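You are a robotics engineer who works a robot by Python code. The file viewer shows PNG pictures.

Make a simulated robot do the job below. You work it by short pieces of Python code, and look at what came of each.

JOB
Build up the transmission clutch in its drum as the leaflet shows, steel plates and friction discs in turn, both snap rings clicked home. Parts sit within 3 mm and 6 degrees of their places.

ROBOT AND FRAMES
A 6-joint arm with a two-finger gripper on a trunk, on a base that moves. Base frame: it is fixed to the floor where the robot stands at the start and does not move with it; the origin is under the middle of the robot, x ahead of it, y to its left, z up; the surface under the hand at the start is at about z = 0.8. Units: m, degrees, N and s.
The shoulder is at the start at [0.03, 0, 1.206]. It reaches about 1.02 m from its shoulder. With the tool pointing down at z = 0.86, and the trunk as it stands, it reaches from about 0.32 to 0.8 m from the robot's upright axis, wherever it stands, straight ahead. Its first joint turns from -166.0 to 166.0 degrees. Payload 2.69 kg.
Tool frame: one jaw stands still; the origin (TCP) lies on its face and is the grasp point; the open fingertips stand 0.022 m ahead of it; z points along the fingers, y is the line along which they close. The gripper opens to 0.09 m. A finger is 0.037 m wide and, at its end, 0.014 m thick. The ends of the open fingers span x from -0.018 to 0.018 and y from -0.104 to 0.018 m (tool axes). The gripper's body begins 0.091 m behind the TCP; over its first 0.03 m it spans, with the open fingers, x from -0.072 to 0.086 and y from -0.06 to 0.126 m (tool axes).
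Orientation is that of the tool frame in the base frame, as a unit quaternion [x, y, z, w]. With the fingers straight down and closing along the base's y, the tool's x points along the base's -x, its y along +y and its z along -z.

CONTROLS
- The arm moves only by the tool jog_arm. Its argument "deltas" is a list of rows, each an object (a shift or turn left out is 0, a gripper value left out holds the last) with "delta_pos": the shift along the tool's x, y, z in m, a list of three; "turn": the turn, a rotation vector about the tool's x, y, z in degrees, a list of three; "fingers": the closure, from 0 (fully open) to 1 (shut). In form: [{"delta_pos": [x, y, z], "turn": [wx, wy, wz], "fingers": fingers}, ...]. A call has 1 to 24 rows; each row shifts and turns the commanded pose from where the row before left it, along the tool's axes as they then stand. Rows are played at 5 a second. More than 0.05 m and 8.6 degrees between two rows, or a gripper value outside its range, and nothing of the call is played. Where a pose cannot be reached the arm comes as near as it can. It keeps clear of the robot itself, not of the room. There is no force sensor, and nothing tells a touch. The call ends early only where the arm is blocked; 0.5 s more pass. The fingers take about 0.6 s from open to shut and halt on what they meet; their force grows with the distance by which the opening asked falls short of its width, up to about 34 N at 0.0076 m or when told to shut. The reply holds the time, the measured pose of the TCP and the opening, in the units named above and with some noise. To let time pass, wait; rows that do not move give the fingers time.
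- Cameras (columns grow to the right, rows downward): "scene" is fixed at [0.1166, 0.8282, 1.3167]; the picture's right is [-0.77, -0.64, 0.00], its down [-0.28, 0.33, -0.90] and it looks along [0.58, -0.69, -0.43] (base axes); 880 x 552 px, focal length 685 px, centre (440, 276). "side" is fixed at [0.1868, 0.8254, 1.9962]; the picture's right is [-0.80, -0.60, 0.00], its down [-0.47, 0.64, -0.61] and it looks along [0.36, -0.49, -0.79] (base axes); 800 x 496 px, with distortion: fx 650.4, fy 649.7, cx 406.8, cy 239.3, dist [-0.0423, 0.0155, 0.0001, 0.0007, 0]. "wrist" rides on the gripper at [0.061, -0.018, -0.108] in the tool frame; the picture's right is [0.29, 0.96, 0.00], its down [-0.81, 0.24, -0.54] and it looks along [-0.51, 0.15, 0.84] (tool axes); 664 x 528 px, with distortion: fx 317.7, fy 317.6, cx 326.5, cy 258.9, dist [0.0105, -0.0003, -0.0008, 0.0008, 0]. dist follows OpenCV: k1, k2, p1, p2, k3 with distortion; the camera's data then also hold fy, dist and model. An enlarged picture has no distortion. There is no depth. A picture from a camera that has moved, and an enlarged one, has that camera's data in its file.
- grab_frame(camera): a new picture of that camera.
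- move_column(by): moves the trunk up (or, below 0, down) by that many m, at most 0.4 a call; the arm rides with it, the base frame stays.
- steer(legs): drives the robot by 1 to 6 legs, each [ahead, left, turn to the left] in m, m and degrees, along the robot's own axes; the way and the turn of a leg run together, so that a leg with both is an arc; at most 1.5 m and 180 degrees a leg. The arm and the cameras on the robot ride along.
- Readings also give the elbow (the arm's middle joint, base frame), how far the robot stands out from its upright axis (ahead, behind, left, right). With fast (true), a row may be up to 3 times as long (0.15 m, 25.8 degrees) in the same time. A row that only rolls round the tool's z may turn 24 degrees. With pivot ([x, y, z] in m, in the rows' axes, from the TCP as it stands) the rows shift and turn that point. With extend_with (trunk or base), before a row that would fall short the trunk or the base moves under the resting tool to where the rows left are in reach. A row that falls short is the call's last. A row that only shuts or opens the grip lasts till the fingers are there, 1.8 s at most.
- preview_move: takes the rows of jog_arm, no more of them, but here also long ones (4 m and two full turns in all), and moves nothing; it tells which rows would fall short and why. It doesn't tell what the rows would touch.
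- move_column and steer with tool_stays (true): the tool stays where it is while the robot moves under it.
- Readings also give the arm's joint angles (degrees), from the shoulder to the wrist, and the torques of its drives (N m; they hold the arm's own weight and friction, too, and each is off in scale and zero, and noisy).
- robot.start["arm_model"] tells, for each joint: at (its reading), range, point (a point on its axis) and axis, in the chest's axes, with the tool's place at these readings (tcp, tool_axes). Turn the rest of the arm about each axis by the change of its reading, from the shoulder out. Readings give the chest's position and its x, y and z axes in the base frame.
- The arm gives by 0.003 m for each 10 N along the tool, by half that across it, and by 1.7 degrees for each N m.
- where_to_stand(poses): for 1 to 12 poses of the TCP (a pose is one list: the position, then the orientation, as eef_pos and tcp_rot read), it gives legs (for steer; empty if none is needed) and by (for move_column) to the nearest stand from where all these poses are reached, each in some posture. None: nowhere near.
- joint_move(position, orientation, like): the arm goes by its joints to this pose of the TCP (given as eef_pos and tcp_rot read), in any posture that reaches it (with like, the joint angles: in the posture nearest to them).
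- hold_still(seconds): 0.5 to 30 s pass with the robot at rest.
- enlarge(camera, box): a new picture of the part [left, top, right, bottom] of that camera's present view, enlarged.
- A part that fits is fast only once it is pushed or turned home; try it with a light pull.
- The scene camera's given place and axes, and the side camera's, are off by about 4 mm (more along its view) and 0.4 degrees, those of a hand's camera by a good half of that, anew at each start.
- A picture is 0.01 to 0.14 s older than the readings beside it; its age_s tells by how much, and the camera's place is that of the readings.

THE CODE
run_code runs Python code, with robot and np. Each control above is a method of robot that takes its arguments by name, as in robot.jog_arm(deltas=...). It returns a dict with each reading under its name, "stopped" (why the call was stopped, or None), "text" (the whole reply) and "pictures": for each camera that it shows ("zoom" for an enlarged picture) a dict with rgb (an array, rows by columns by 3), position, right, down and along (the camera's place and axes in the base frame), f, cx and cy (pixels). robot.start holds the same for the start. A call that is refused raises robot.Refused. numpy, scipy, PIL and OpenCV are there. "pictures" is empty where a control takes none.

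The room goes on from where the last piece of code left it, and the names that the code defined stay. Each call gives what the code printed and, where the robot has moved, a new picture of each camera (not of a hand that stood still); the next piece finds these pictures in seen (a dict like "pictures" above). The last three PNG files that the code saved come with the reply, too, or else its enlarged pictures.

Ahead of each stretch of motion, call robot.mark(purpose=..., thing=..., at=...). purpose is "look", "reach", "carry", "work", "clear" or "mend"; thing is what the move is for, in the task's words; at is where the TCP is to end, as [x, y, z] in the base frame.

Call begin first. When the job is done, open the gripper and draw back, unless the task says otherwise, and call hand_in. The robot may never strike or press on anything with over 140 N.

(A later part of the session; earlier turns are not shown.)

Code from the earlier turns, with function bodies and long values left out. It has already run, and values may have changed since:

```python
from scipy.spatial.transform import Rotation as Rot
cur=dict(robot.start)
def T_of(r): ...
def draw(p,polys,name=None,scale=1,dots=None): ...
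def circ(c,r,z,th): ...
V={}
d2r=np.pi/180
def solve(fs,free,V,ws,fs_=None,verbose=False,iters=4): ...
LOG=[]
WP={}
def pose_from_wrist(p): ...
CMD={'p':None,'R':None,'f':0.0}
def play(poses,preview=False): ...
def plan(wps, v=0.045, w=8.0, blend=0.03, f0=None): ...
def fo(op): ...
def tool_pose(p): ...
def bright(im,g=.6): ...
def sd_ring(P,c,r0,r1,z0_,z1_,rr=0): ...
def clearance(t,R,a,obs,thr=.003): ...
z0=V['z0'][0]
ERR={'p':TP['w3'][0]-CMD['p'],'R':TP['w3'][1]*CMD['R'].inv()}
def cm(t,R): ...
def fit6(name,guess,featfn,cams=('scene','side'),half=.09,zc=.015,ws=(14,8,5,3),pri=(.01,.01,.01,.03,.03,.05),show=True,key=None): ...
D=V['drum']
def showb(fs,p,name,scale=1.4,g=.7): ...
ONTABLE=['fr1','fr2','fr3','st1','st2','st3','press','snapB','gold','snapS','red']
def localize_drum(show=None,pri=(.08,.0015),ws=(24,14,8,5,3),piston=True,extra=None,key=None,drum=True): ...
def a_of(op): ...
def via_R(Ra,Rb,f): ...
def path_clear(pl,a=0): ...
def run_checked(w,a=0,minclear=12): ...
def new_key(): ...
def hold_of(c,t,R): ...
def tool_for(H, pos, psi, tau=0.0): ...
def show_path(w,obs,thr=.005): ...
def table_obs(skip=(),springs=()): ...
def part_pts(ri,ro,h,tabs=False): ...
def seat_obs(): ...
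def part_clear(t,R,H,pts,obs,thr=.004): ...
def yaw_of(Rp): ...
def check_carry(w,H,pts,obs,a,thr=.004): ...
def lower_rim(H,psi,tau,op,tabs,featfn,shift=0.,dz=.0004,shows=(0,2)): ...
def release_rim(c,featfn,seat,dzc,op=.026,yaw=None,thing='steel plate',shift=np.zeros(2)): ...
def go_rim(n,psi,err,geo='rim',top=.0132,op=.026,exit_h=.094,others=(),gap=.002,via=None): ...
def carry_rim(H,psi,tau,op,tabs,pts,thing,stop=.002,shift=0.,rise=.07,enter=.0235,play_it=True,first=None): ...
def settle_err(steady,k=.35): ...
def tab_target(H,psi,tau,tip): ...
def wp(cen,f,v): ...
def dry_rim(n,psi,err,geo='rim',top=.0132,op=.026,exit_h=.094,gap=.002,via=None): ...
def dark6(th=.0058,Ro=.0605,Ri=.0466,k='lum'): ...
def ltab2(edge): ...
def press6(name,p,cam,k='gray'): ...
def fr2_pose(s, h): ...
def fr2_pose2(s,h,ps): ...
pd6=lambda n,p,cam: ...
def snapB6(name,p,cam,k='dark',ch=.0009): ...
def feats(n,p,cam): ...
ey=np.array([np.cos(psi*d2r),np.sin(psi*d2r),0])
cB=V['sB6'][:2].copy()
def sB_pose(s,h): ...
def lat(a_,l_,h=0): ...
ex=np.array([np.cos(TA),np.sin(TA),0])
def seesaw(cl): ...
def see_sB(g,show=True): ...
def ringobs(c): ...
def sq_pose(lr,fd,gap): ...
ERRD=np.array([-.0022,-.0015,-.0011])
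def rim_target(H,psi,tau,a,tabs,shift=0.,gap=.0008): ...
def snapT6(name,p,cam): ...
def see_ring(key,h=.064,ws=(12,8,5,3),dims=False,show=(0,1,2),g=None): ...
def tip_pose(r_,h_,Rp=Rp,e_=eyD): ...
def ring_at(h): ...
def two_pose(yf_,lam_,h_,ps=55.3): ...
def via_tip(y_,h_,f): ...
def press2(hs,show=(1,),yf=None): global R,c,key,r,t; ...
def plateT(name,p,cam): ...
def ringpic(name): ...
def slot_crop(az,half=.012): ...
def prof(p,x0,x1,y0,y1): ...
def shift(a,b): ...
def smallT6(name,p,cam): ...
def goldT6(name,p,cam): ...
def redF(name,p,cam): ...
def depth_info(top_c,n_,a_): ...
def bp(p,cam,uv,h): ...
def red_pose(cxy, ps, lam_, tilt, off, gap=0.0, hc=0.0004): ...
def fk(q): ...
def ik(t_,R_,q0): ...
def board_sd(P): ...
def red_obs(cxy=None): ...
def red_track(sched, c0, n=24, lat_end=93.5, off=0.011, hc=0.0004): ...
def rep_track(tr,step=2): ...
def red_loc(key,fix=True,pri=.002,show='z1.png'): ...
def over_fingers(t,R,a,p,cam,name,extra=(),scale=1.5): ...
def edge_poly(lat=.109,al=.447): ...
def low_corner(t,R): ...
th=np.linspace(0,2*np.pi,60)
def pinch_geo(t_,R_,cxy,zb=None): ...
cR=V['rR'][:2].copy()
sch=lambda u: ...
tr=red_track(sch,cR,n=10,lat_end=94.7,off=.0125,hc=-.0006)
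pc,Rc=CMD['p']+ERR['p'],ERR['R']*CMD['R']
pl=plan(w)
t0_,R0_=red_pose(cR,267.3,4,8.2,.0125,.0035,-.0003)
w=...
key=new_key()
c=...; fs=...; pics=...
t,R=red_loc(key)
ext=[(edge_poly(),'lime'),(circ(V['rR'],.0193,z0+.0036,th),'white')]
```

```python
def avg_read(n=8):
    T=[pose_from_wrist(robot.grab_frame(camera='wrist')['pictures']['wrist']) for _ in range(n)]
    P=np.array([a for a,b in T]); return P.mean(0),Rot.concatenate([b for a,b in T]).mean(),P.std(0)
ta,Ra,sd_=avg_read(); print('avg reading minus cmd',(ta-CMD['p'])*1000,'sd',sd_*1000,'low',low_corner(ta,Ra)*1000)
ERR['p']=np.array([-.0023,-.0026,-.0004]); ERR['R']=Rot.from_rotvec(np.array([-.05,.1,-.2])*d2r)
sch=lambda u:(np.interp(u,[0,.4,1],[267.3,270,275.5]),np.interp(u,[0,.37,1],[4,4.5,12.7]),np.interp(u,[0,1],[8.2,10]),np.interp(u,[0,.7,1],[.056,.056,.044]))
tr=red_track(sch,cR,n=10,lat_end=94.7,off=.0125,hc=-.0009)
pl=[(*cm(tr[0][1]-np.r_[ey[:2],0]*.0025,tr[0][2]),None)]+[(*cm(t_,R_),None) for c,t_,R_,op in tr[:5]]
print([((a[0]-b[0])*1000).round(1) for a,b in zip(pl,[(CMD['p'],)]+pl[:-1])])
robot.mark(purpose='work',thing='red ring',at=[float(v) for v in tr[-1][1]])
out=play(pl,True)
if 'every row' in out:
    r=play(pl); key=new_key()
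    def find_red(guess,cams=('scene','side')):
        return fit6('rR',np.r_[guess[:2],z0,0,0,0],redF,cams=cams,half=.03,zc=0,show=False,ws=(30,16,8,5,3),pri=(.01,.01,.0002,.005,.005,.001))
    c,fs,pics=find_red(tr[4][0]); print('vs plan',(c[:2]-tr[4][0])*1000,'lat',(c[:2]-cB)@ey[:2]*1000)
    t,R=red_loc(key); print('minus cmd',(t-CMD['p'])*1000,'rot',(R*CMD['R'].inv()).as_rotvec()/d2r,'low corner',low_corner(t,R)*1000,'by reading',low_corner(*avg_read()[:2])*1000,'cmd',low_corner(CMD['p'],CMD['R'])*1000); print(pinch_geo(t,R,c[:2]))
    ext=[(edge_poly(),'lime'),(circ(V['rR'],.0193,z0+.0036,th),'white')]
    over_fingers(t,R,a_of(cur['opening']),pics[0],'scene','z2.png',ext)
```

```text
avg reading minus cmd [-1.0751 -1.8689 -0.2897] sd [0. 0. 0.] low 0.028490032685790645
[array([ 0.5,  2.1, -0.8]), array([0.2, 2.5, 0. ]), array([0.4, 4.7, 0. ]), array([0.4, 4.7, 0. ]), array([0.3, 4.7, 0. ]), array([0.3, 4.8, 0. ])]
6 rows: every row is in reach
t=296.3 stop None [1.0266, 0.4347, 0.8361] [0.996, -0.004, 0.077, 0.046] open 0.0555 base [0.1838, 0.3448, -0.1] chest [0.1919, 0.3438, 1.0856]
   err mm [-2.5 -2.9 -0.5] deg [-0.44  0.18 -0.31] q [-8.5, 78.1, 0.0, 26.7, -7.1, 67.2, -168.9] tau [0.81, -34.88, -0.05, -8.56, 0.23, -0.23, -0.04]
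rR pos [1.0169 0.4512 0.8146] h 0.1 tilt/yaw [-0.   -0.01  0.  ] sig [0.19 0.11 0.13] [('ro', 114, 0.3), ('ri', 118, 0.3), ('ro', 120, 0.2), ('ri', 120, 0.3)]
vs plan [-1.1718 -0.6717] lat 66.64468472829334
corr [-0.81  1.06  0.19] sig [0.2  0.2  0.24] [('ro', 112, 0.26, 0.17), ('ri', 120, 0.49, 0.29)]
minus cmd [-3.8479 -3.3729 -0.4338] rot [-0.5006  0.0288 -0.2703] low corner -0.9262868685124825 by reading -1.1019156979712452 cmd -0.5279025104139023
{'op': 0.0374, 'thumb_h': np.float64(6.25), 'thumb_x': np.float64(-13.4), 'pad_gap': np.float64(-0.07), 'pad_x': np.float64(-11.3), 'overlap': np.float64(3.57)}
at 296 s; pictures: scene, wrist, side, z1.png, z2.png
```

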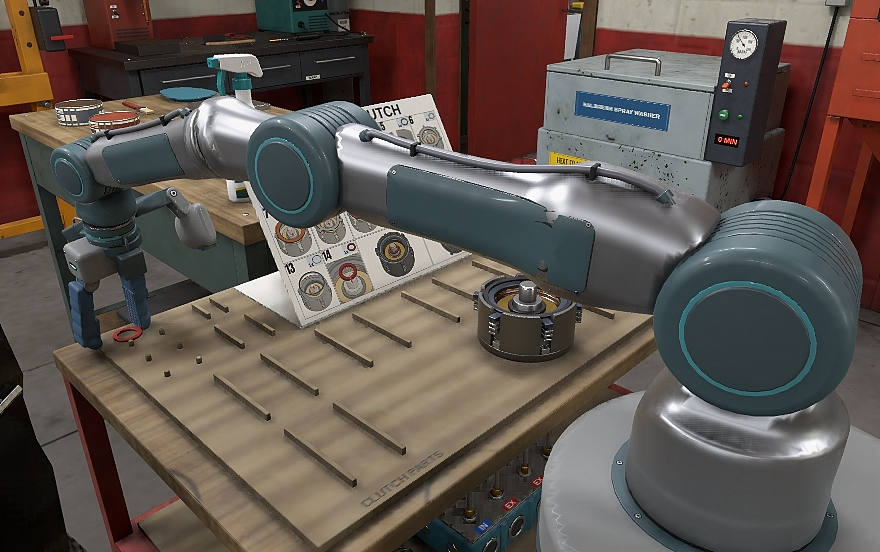

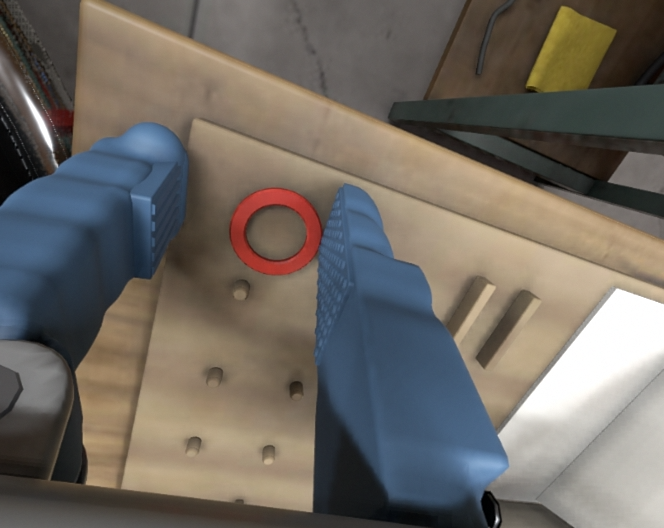

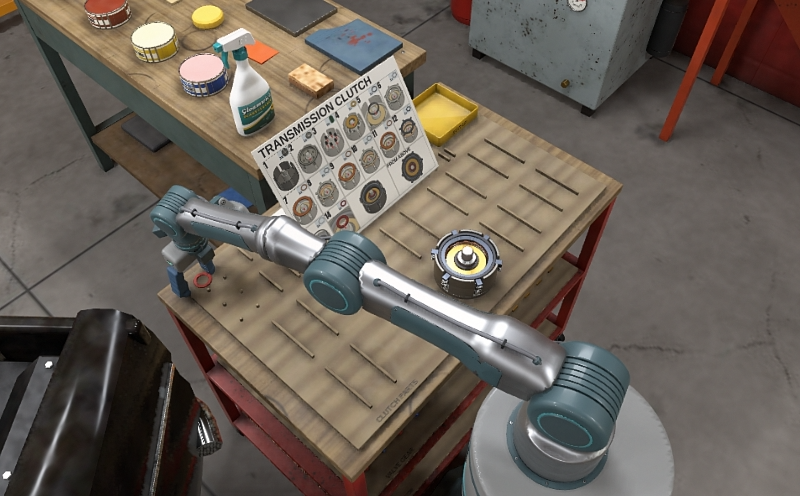

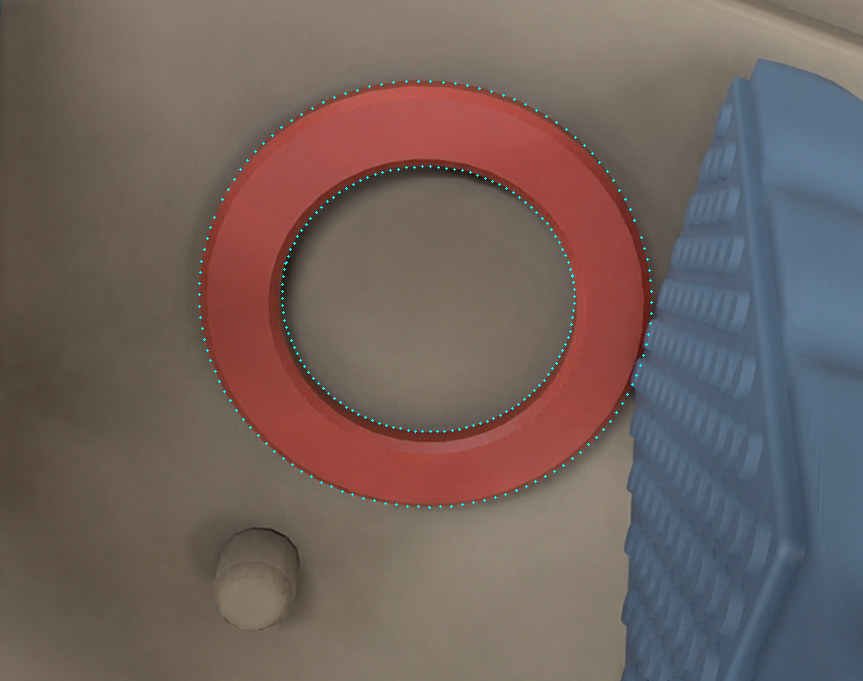

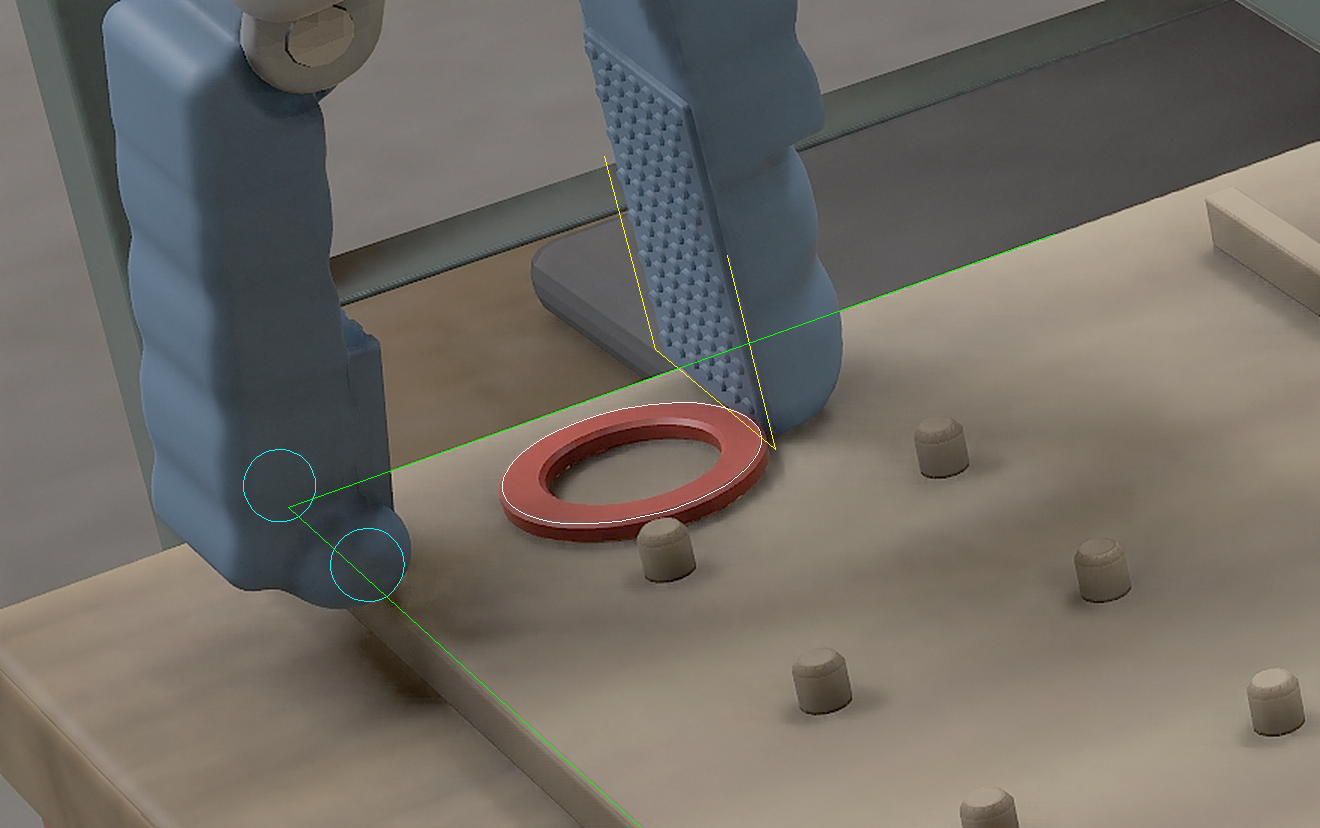

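```python
pl=[(*cm(t_+[0,0,.0001],R_),(fo(.044) if i>=4 else None)) for i,(c,t_,R_,op) in enumerate(tr[5:])]
pl=pl[:-1]+[(pl[-2][0]*.25+pl[-1][0]*.75,via_R(pl[-2][1],pl[-1][1],.75),pl[-1][2]),pl[-1]]
for p_,R_,f_ in pl: print(clearance(p_+[-.0035,-.0035,-.0005],R_,a_of(.044 if f_ else .056),red_obs(),.005))
out=play(pl,True)
if 'every row' in out:
    r=play(pl); key=new_key()
    c,fs,pics=find_red(tr[-1][0]); print('vs plan',(c[:2]-tr[-1][0])*1000,'lat',(c[:2]-cB)@ey[:2]*1000)
    t,R=red_loc(key); print('minus cmd',(t-CMD['p'])*1000,'rot',(R*CMD['R'].inv()).as_rotvec()/d2r,'low corner',low_corner(t,R)*1000,'by reading',low_corner(*avg_read(1)[:2])*1000,'cmd',low_corner(CMD['p'],CMD['R'])*1000); print(pinch_geo(t,R,c[:2]))
    ext=[(edge_poly(),'lime'),(circ(V['rR'],.0193,z0+.0036,th),'white')]
    over_fingers(t,R,a_of(cur['opening']),pics[0],'scene','z2.png',ext)
```

```text
{'fpad-board': -0.9, 'tpad-board': 3.7, 'ttip-board': 2.3, 'tcap-board': 3.9}
{'fpad-board': -0.9}
{'fpad-board': -0.9}
{'fpad-board': -0.9}
{'fpad-board': -0.9}
{'fpad-board': -0.9}
{'fpad-board': -0.9}
7 rows: every row is in reach
t=298.0 stop None [1.0275, 0.4668, 0.8347] [0.989, 0.036, 0.091, 0.108] open 0.0435 base [0.1838, 0.3448, -0.1] chest [0.191, 0.3433, 1.084]
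   err mm [-2.2 -1.8 -1.7] deg [-0.28  0.16 -0.44] q [-12.9, 81.8, 0.0, 19.8, -14.9, 70.6, -167.5] tau [1.66, -36.48, -0.16, -9.55, -0.37, -0.36, -0.12]
rR pos [1.0166 0.4812 0.8146] h 0.1 tilt/yaw [-0.04 -0.05  0.  ] sig [0.2  0.11 0.13] [('ro', 120, 0.2), ('ri', 119, 0.2), ('ro', 120, 0.2), ('ri', 120, 0.3)]
vs plan [-1.0066  1.9317] lat 96.54272018726576
corr [-0.22  0.91 -0.36] sig [0.2  0.2  0.27] [('ro', 112, 0.51, 0.19), ('ri', 120, 0.45, 0.15)]
minus cmd [-2.6062 -1.2799 -0.5862] rot [-0.2426  0.1844 -0.4075] low corner -0.9420816003139487 by reading -1.5957159283287448 cmd -0.42975402513834027
{'op': 0.0381, 'thumb_h': np.float64(0.23), 'thumb_x': np.float64(-13.3), 'pad_gap': np.float64(-0.13), 'pad_x': np.float64(-12.9), 'overlap': np.float64(3.83)}
at 298 s; pictures: scene, wrist, side, z1.png, z2.png
```

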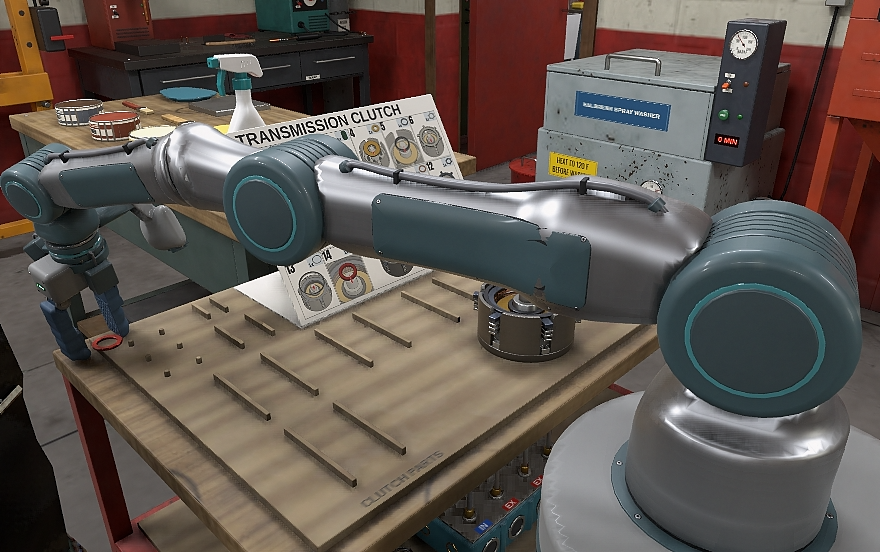

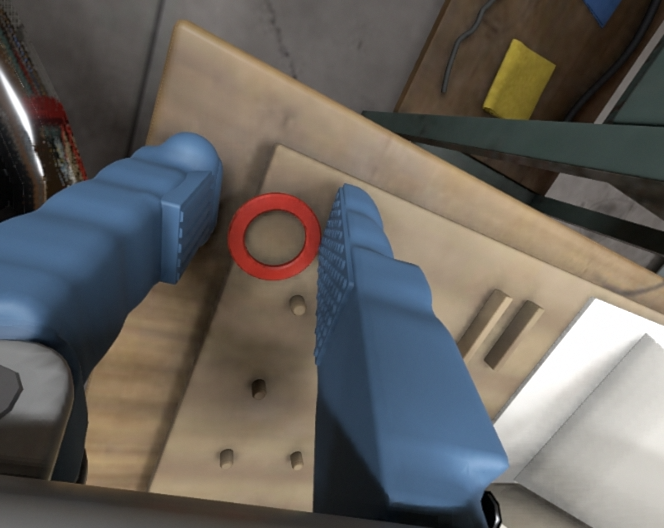

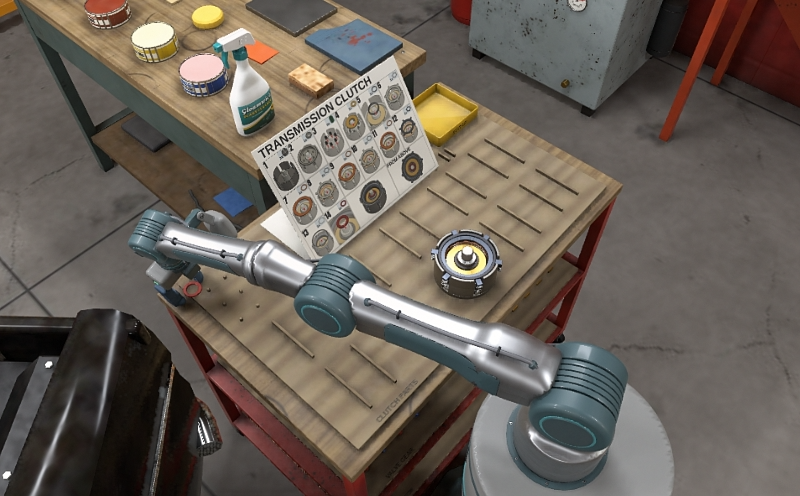

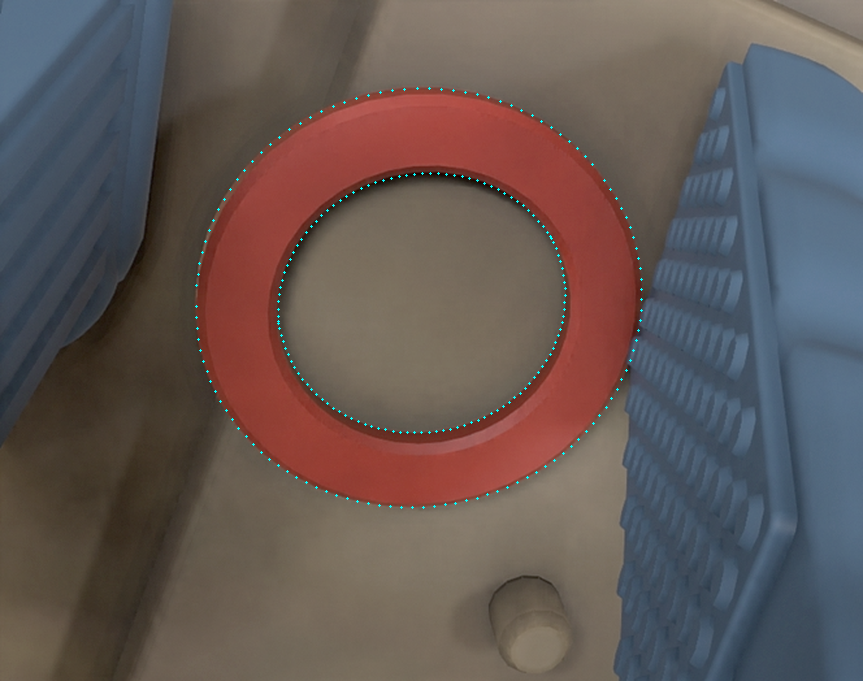

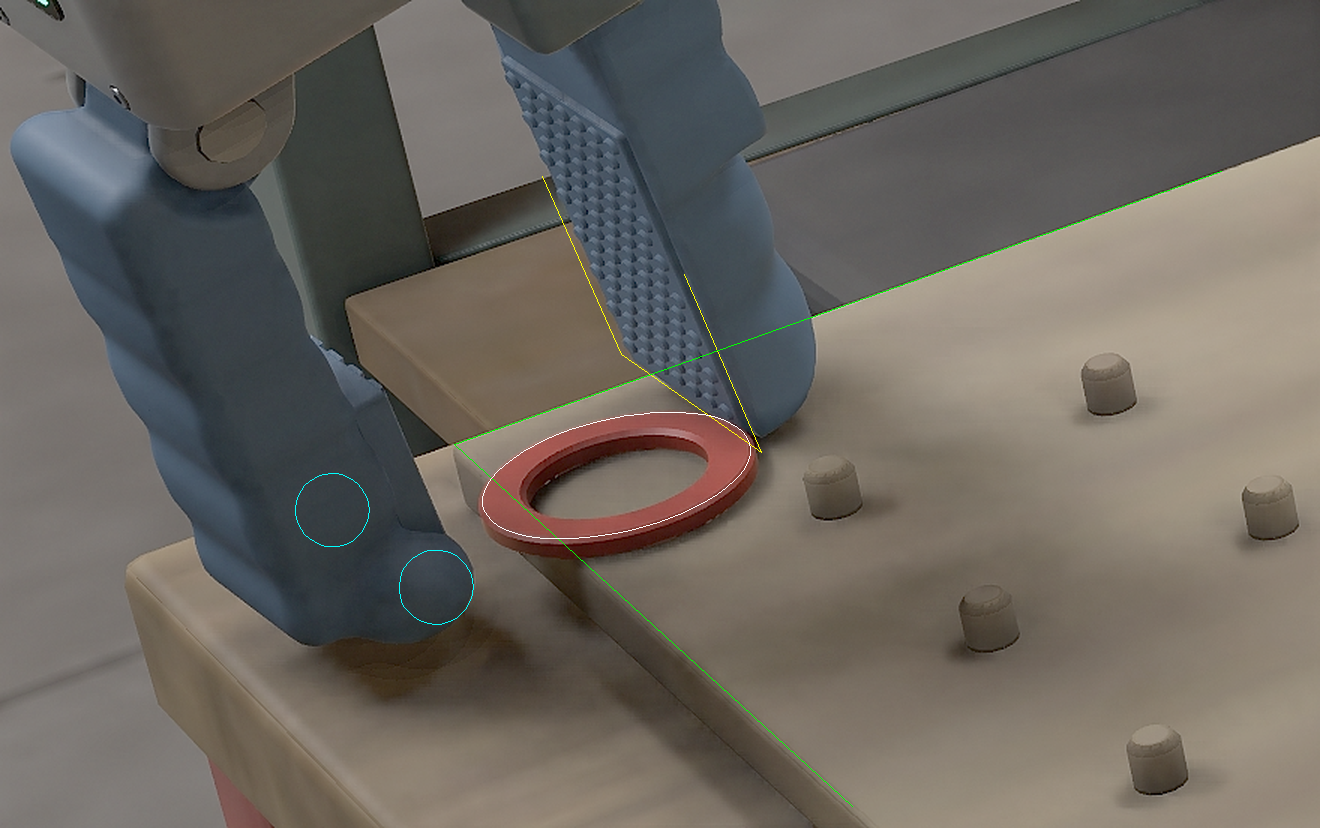

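```python
cP=c.copy(); print(pinch_geo(t,R,c[:2]), clearance(t,R,a_of(.035),red_obs(),.007))
robot.mark(purpose='reach',thing='red ring',at=[float(v) for v in t])
r=play([(CMD['p'],CMD['R'],fo(.0357)),(CMD['p'],CMD['R'],None)]); key=new_key()
c,fs,pics=fit6('rR',cP,redF,cams=('scene','side'),half=.03,zc=0,show=False,ws=(12,8,5,3),pri=(.01,.01,.003,.2,.2,.001)); print('moved',(c[:3]-cP[:3])*1000)
t,R=red_loc(key); print('minus cmd',(t-CMD['p'])*1000); print(pinch_geo(t,R,c[:2]))
q=dict(pics[0]); q['rgb']=bright(q['rgb'],.6); draw(q,[],'z2.png',1.5)
```

```text
{'op': 0.0381, 'thumb_h': np.float64(0.23), 'thumb_x': np.float64(-13.3), 'pad_gap': np.float64(-0.13), 'pad_x': np.float64(-12.9), 'overlap': np.float64(3.83)} {'fpad-board': -0.9, 'fbody-board': 5.5, 'tpad-board': 4.9, 'ttip-board': 4.0, 'tcap-board': 5.3}
t=298.8 stop None [1.028, 0.4671, 0.8346] [0.989, 0.037, 0.09, 0.108] open 0.0371 base [0.1838, 0.3449, -0.0] chest [0.191, 0.3434, 1.0841]
   err mm [-1.7 -1.5 -1.8] deg [-0.29  0.28 -0.34] q [-12.9, 82.8, 0.0, 17.7, -14.8, 71.8, -167.8] tau [2.43, -35.74, -0.04, -8.2, -0.45, 0.02, -0.11]
rR pos [1.0166 0.4813 0.815 ] h 0.5 tilt/yaw [-1.17 -0.19  0.  ] sig [0.25 0.13 0.18] [('ro', 112, 0.3), ('ri', 120, 0.3), ('ro', 120, 0.3), ('ri', 120, 0.2)]
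moved [-0.0244  0.1071  0.4308]
corr [-1.03  1.44  0.96] sig [0.2  0.2  0.28] [('ro', 102, 0.5, -0.14), ('ri', 120, 0.35, 0.21)]
minus cmd [-2.0351 -0.9119 -0.4588]
{'op': 0.038, 'thumb_h': np.float64(0.35), 'thumb_x': np.float64(-13.6), 'pad_gap': np.float64(-0.31), 'pad_x': np.float64(-13.4), 'overlap': np.float64(3.73)}
at 299 s; pictures: scene, wrist, side, z1.png, z2.png
```

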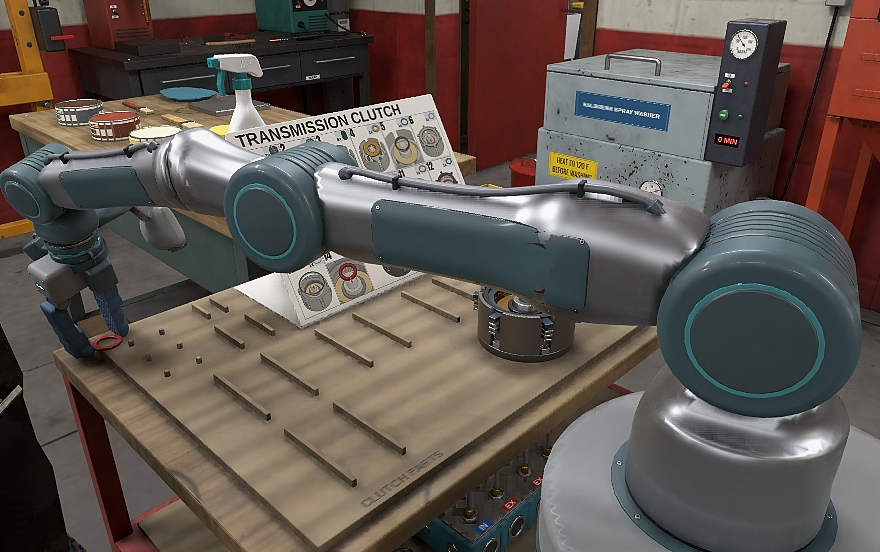

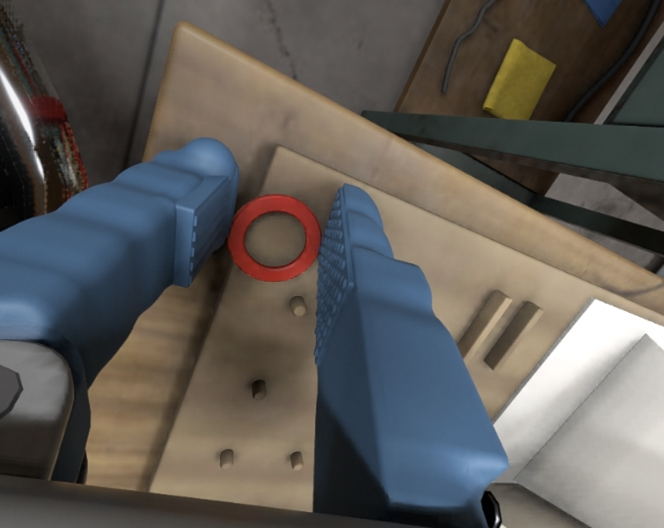

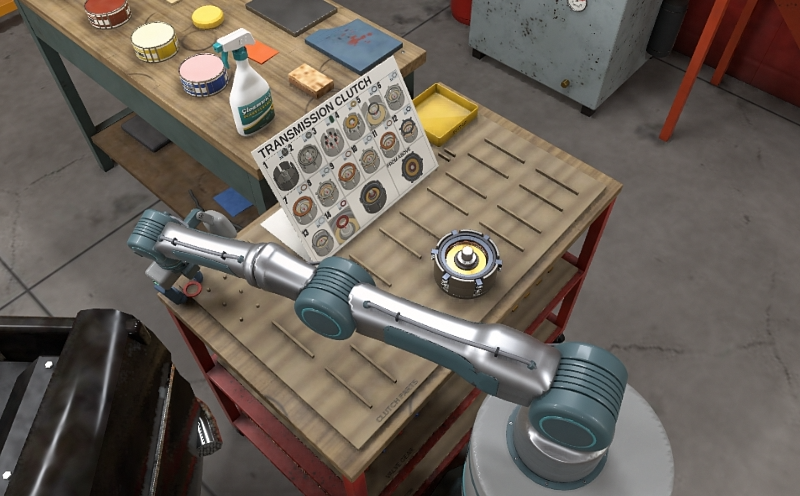

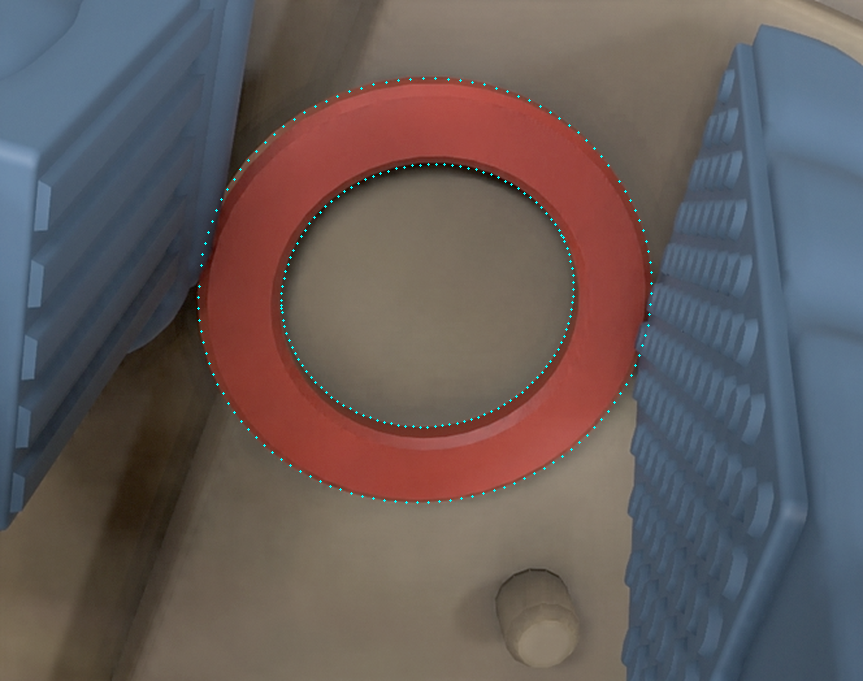

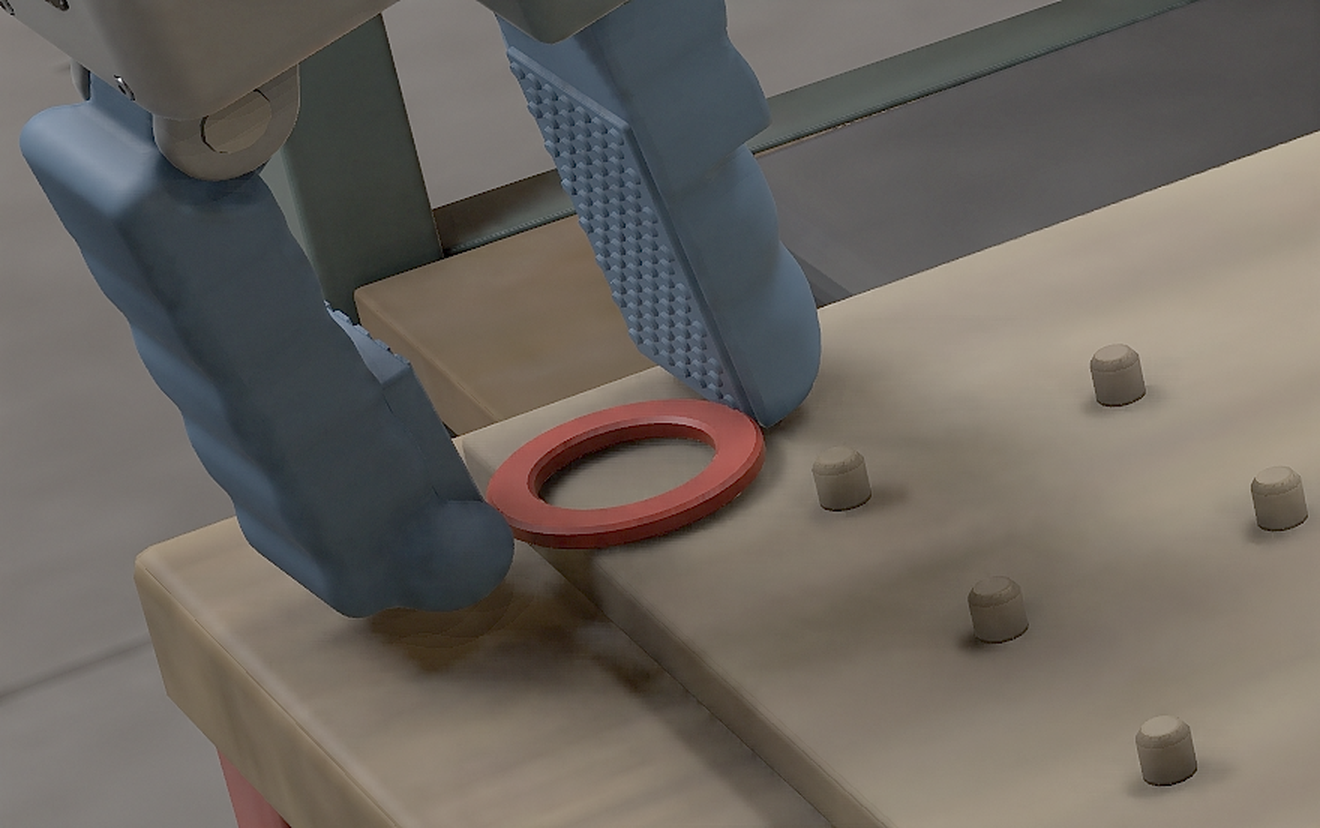

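```python
H0=hold_of(c,t,R); print('in tool before',H0['p']*1000)
pc_=CMD['p'].copy()
w=[(pc_+[-.001,0,.008],CMD['R'],None,.004),(pc_+[-.003,-.003,.014],CMD['R'],None,.005)]
robot.mark(purpose='carry',thing='red ring',at=[float(v) for v in w[-1][0]+ERR['p']])
r=run_checked(w,0); key=new_key()
def held_red(key,H,show=True,cams=('wrist','scene','side')):
    t,R=tool_pose(WP[key]['full']); Rp=R*H['R']; n=Rp.apply([0,0,1]); rv=np.cross([0,0,1],n)
    c,fs,pics=fit6('rR',np.r_[t+R.apply(H['p']),rv[:2],0],redF,cams=('scene','side'),half=.03,zc=0,show=False,ws=(16,10,6,4,3),pri=(.01,.01,.01,.3,.3,.001))
    t,R=red_loc(key,show='z1.png'); fw=redF('rR',WP[key]['red'],'wrist'); solve(fs+fw,['rR',key],V,(4,3,3)); c=V['rR'].copy(); t,R=tool_pose(WP[key]['full'])
    Hn=hold_of(c,t,R); print('ring',c[:3].round(4),'h %.1f'%((c[2]-z0)*1000),'tilt',(c[3:5]/d2r).round(2),'in tool',(Hn['p']*1000).round(2),'normal in tool',Hn['R'].apply([0,0,1]).round(3),'minus cmd',((t-CMD['p'])*1000).round(1))
    if show: showb(fs,pics[0],'z2.png',1.5,.6)
    return t,R,c,Hn
t,R,c,H=held_red(key,H0); print('normal before',H0['R'].apply([0,0,1]))
```

```text
in tool before [-13.2173 -18.4797  15.1771]
leaflet ((83, 'gray'), 0.782)
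5 rows: every row is in reach
t=300.2 stop None [1.0239, 0.4639, 0.8495] [0.989, 0.036, 0.091, 0.108] open 0.0371 base [0.1838, 0.3448, -0.1] chest [0.1912, 0.3433, 1.084]
   err mm [-2.8 -1.7 -0.9] deg [-0.28  0.16 -0.44] q [-12.7, 77.3, 0.0, 27.1, -15.2, 67.9, -166.8] tau [1.73, -36.92, 0.06, -9.96, -0.48, -0.12, -0.17]
rR pos [1.0118 0.4779 0.8276] h 13.1 tilt/yaw [-1.03 -0.35 -0.  ] sig [0.24 0.12 0.17] [('ro', 115, 0.2), ('ri', 120, 0.2), ('ro', 120, 0.3), ('ri', 120, 0.2)]
corr [-1.47  1.38  0.74] sig [0.2  0.2  0.27] [('ro', 105, 0.49, -0.25), ('ri', 119, 0.2, 0.37)]
ring [1.0119 0.4779 0.8276] h 13.1 tilt [-1.05 -0.37] in tool [-13.32 -18.48  15.25] normal in tool [ 0.168  0.202 -0.965] minus cmd [-3.7 -1.3 -1.8]
normal before [ 0.1696  0.1999 -0.965 ]
at 300 s; pictures: scene, wrist, side, z1.png, z2.png
```

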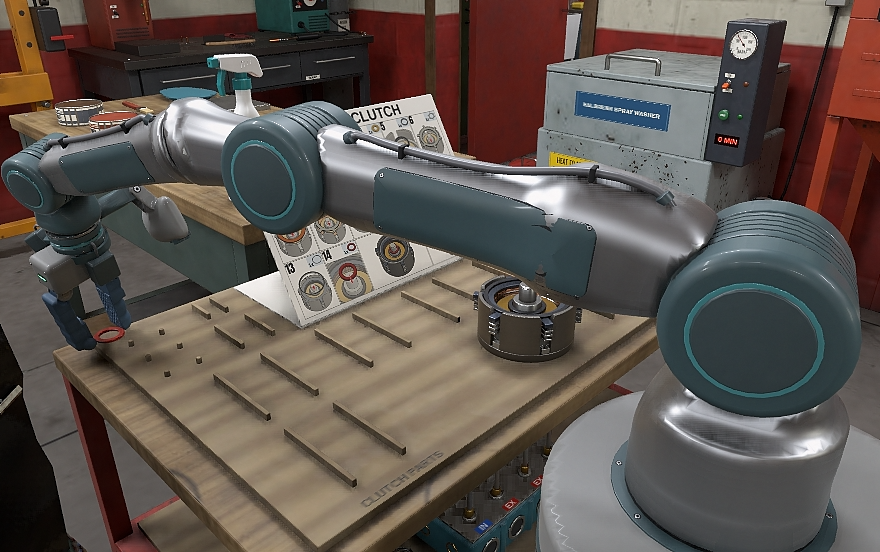

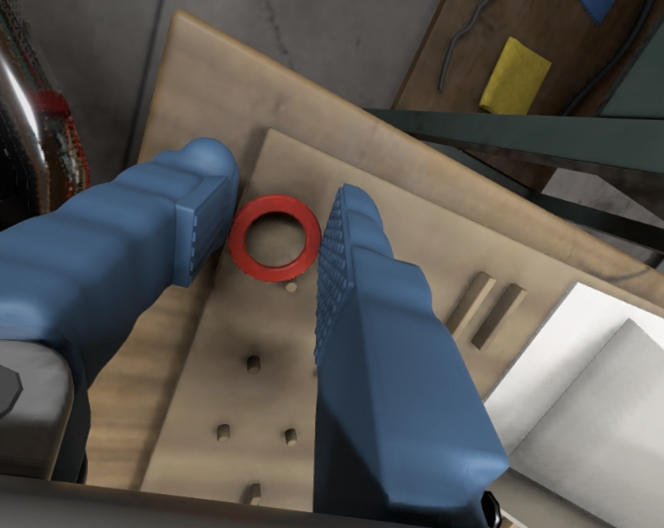

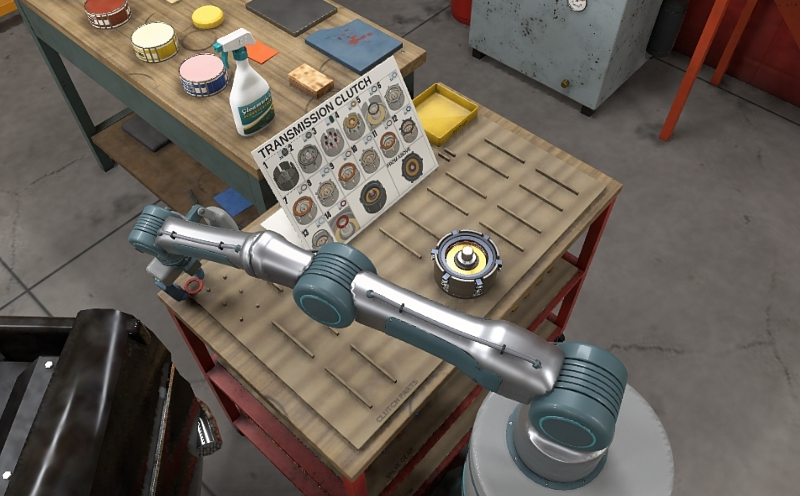

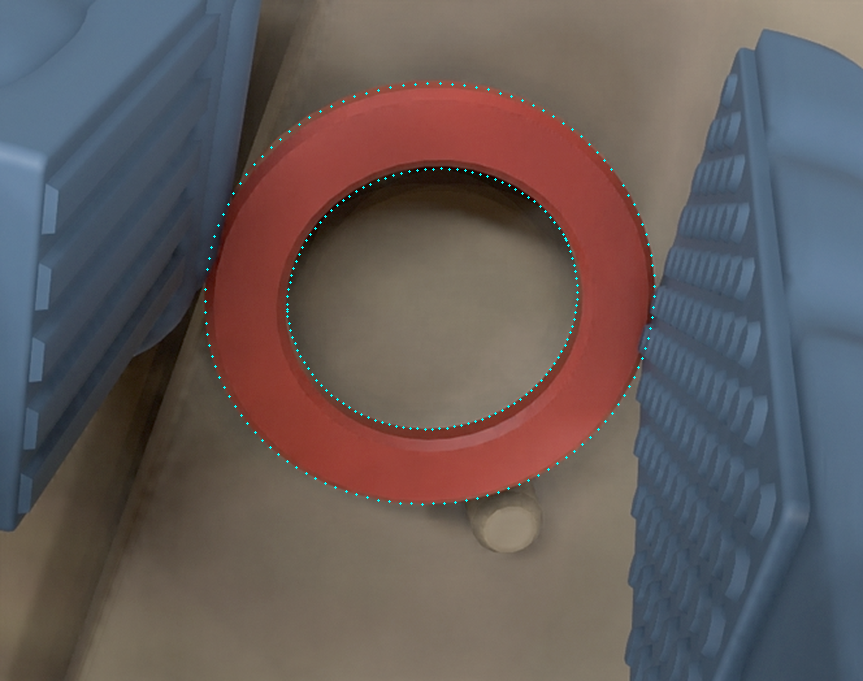

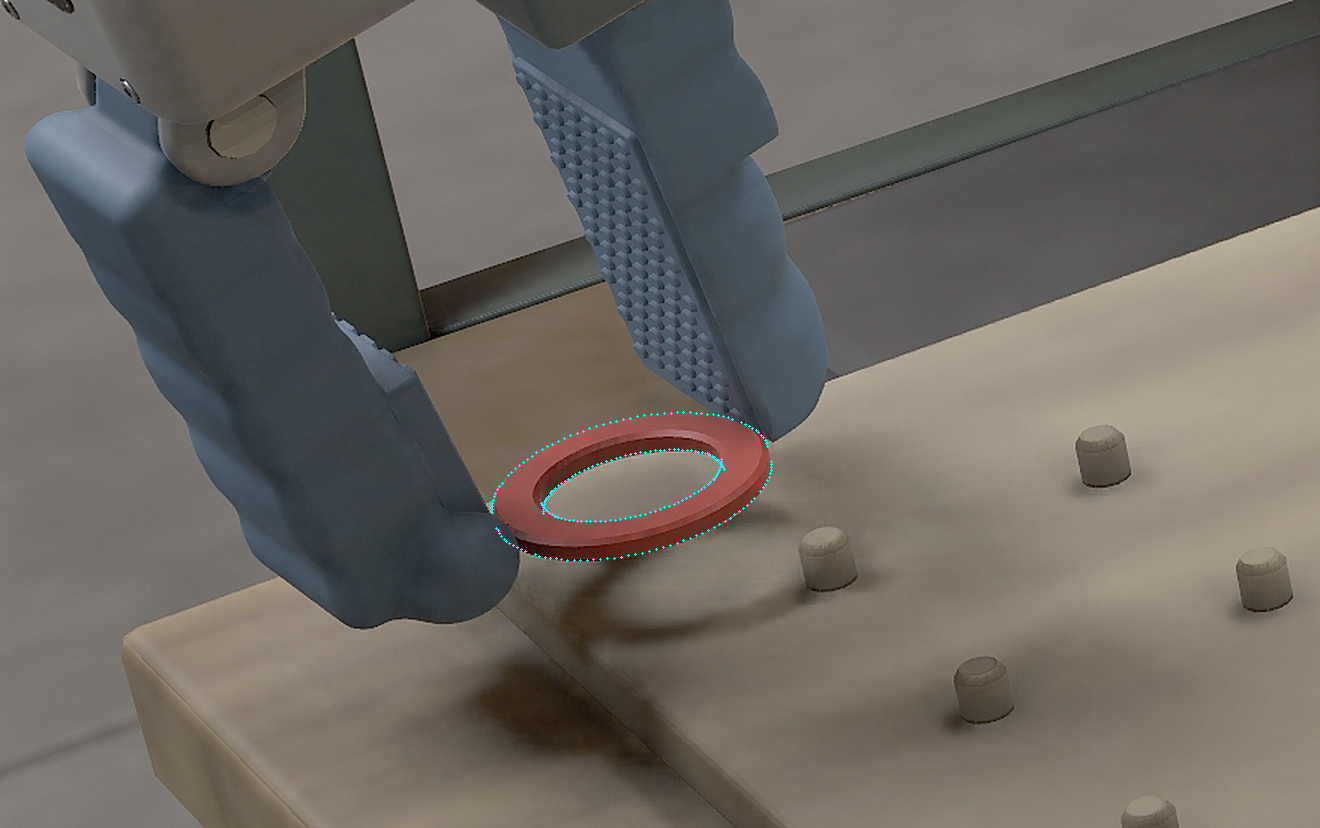

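```python
ONTABLE[:]=[]
ob=seat_obs(); ob['bigring']=lambda P:sd_ring(P,D,.055,.0615,z0+.0623,z0+.0672)
for hh in(61.2,62,63,64.5,66):
    t_,R_=tool_for(H,np.r_[D[:2],z0+hh/1000],207)
    print(hh,'shut',clearance(t_,R_,a_of(.0371),ob,.004),'| open',clearance(t_,R_,a_of(.0425),ob,.004))
ERR['p']=ERRD.copy(); ERR['R']=Rot.from_rotvec(np.array([0,0,-.3])*d2r)
PSR=207
def rw(xy,h,ps,v=.03): return (*cm(*tool_for(H,np.r_[xy,z0+h/1000],ps)),None,v)
w=[rw([.985,.465],45,272,.018),rw([.85,.435],75,258,.035),rw([.70,.335],100,238,.035),rw([.595,.15],110,213,.032),rw(D[:2],104,PSR,.018),rw(D[:2],94,PSR,.007)]
pts=part_pts(.013,.02,.0036); ob2=dict(ob); ob2.update(table_obs())
check_carry(w,H,pts,ob2,a_of(.0371),.009); pl=plan(w); print(len(pl),path_clear(pl,0)); out=play(pl[:24],True)
```

```text
61.2 shut {'fpad-hub': 0.8, 'tpad-hub': 0.7, 'ttip-hub': -0.3, 'ttip-snapS': 3.3, 'tbody-stack': -0.5, 'tbody-bigring': 2.4, 'tcap-hub': 1.2, 'tcap-snapS': 2.8, 'tcap-stack': 0.4} | open {'fpad-hub': 0.8, 'tpad-stack': 1.4, 'ttip-snapS': 2.8, 'ttip-stack': 0.2, 'tbody-stack': -3.3, 'tbody-bigring': -1.5, 'tcap-stack': -2.8, 'tcap-bigring': 2.5}
62 shut {'fpad-hub': 1.0, 'tpad-hub': 1.4, 'ttip-hub': -0.2, 'tbody-stack': -0.1, 'tbody-bigring': 2.6, 'tcap-hub': 1.4, 'tcap-snapS': 3.5, 'tcap-stack': 0.9} | open {'fpad-hub': 1.0, 'tpad-stack': 2.0, 'ttip-snapS': 3.6, 'ttip-stack': 0.6, 'tbody-stack': -2.5, 'tbody-bigring': -2.1, 'tcap-stack': -2.1, 'tcap-bigring': 2.5}
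63 shut {'fpad-hub': 1.2, 'tpad-hub': 2.4, 'ttip-hub': 0.2, 'tbody-stack': 0.6, 'tbody-bigring': 2.6, 'tcap-hub': 1.8, 'tcap-stack': 1.7} | open {'fpad-hub': 1.2, 'tpad-stack': 2.9, 'ttip-stack': 1.3, 'tbody-stack': -1.5, 'tbody-bigring': -1.7, 'tcap-stack': -1.1, 'tcap-bigring': 2.7}
64.5 shut {'fpad-hub': 2.2, 'tpad-hub': 3.9, 'ttip-hub': 0.9, 'tbody-stack': 1.8, 'tbody-bigring': 2.8, 'tcap-hub': 2.6, 'tcap-stack': 2.9} | open {'fpad-hub': 2.2, 'ttip-stack': 2.4, 'tbody-stack': 0.0, 'tbody-bigring': -0.5, 'tcap-stack': 0.3, 'tcap-bigring': 3.1}
66 shut {'fpad-hub': 3.5, 'ttip-hub': 1.9, 'tbody-stack': 2.4, 'tbody-bigring': 3.1, 'tcap-hub': 3.5} | open {'fpad-hub': 3.5, 'ttip-stack': 3.6, 'tbody-stack': 1.5, 'tbody-bigring': 0.6, 'tcap-stack': 1.8, 'tcap-bigring': 3.7}
part-leaflet 129 [(582, 21), (570, 34), (556, 45), (530, 53), (502, 60), (475, 67), (448, 74), (418, 80), (387, 84), (356, 89), (325, 94), (295, 98), (265, 102), (234, 103), (203, 105), (172, 106), (140, 108), (109, 109), (78, 110), (54, 110), (36, 109), (19, 107), (3, 105), (0, 99), (0, 95)]
25 ((67, 'gray'), 0.773)
24 rows: every row is in reach
at 300 s; pictures: scene, wrist, side
```

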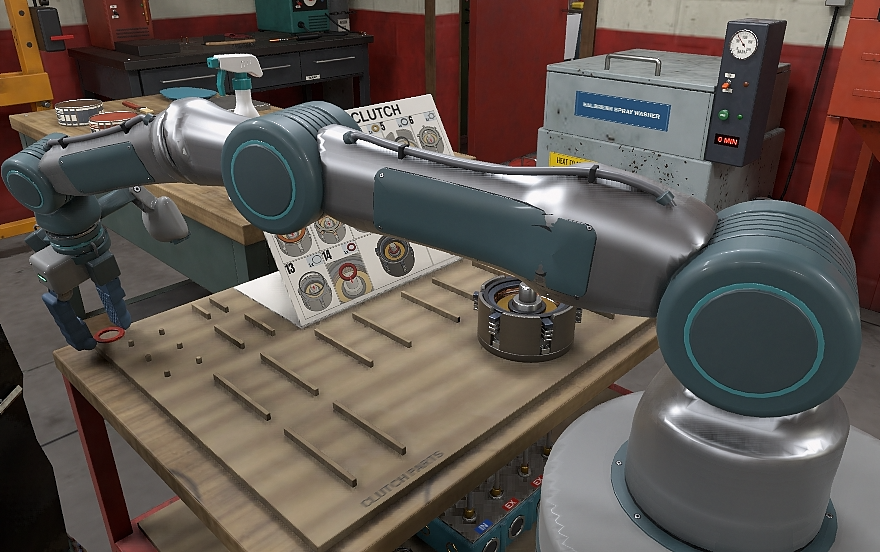

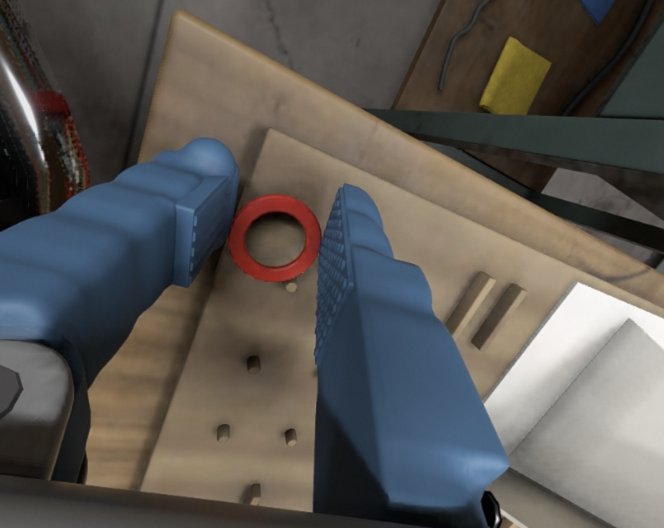

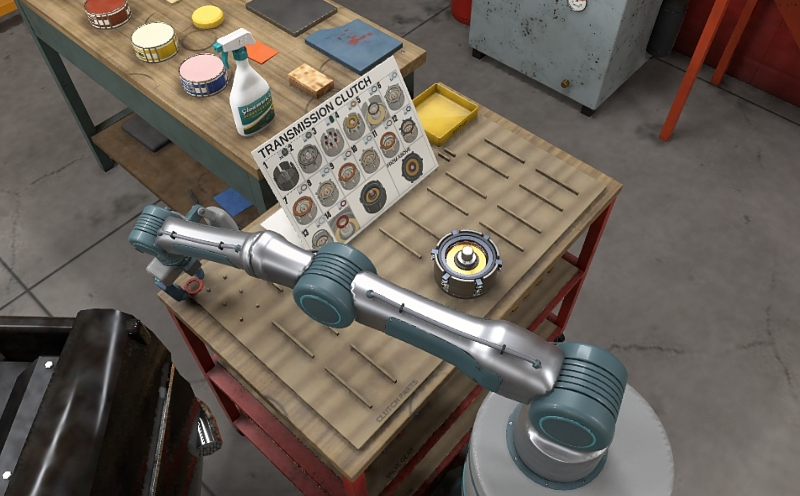

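```python
w=[rw([.985,.465],45,272,.018),rw([.85,.435],75,258,.038),rw([.70,.335],100,238,.038),rw([.595,.15],110,213,.035),rw(D[:2],104,PSR,.018),rw(D[:2],92.5,PSR,.007)]
print(len(plan(w)))
robot.mark(purpose='carry',thing='red ring',at=[float(v) for v in tool_for(H,np.r_[D[:2],z0+.066],PSR)[0]])
r=run_checked(w,0)
key,t,R=localize_drum(piston=False,show='z3.png')
tD,RD=t.copy(),R
Rp_=R*H['R']; n_=Rp_.apply([0,0,1]); rv=np.cross([0,0,1],n_); g=np.r_[t+R.apply(H['p']),rv[:2],0]
c,fs,pics=fit6('rR',g,redF,cams=('wrist','scene','side'),half=.04,zc=0,key=key,show=False,ws=(16,10,6,4,3),pri=(.01,.01,.01,.3,.3,.001))
print('off drum',((c[:2]-D[:2])*1000).round(2),'by hold',((g[:2]-D[:2])*1000).round(2),'h %.1f'%((g[2]-z0)*1000),'in tool',hold_of(c,t,R)['p']*1000)
showb(fs,pics[0],'z1.png',1.3); showb(fs,pics[1],'z2.png',1.4)
```

```text
24
leaflet ((67, 'gray'), 0.773)
24 rows: every row is in reach
t=305.9 stop None [0.5611, 0.0735, 0.9281] [0.843, -0.521, 0.016, 0.132] open 0.0371 base [0.1838, 0.3448, -0.1] chest [0.1891, 0.3405, 1.0855]
   err mm [-3.1 -3.  -0.7] deg [0.06 0.28 0.08] q [29.5, 21.2, 0.0, 125.1, -27.2, 35.3, -123.5] tau [1.57, -18.95, -0.15, -6.17, -0.32, 0.24, -0.05]
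w130 corr [0.   0.01 0.  ] [-0.5   0.57 -1.06] [('rimo', 34, 0.5), ('rimi', 45, 0.4), ('hub', 30, 0.9)]
   tool [0.562  0.0758 0.9288] minus cmd mm [-2.2 -0.6  0. ] deg [-0.07  0.33 -0.08]
rR pos [0.5707 0.0915 0.9082] h 93.7 tilt/yaw [0.01 0.7  0.  ] sig [0.06 0.05 0.08] [('ro', 102, 0.5), ('ri', 118, 0.7), ('ro', 113, 0.8), ('ri', 110, 1.2), ('ro', 120, 1.3), ('ri', 120, 0.8)]
off drum [-0.05  0.77] by hold [-0.16  0.88] h 93.6 in tool [-13.1493 -18.5039  15.1231]
at 306 s; pictures: scene, wrist, side, z3.png, z1.png, z2.png
```

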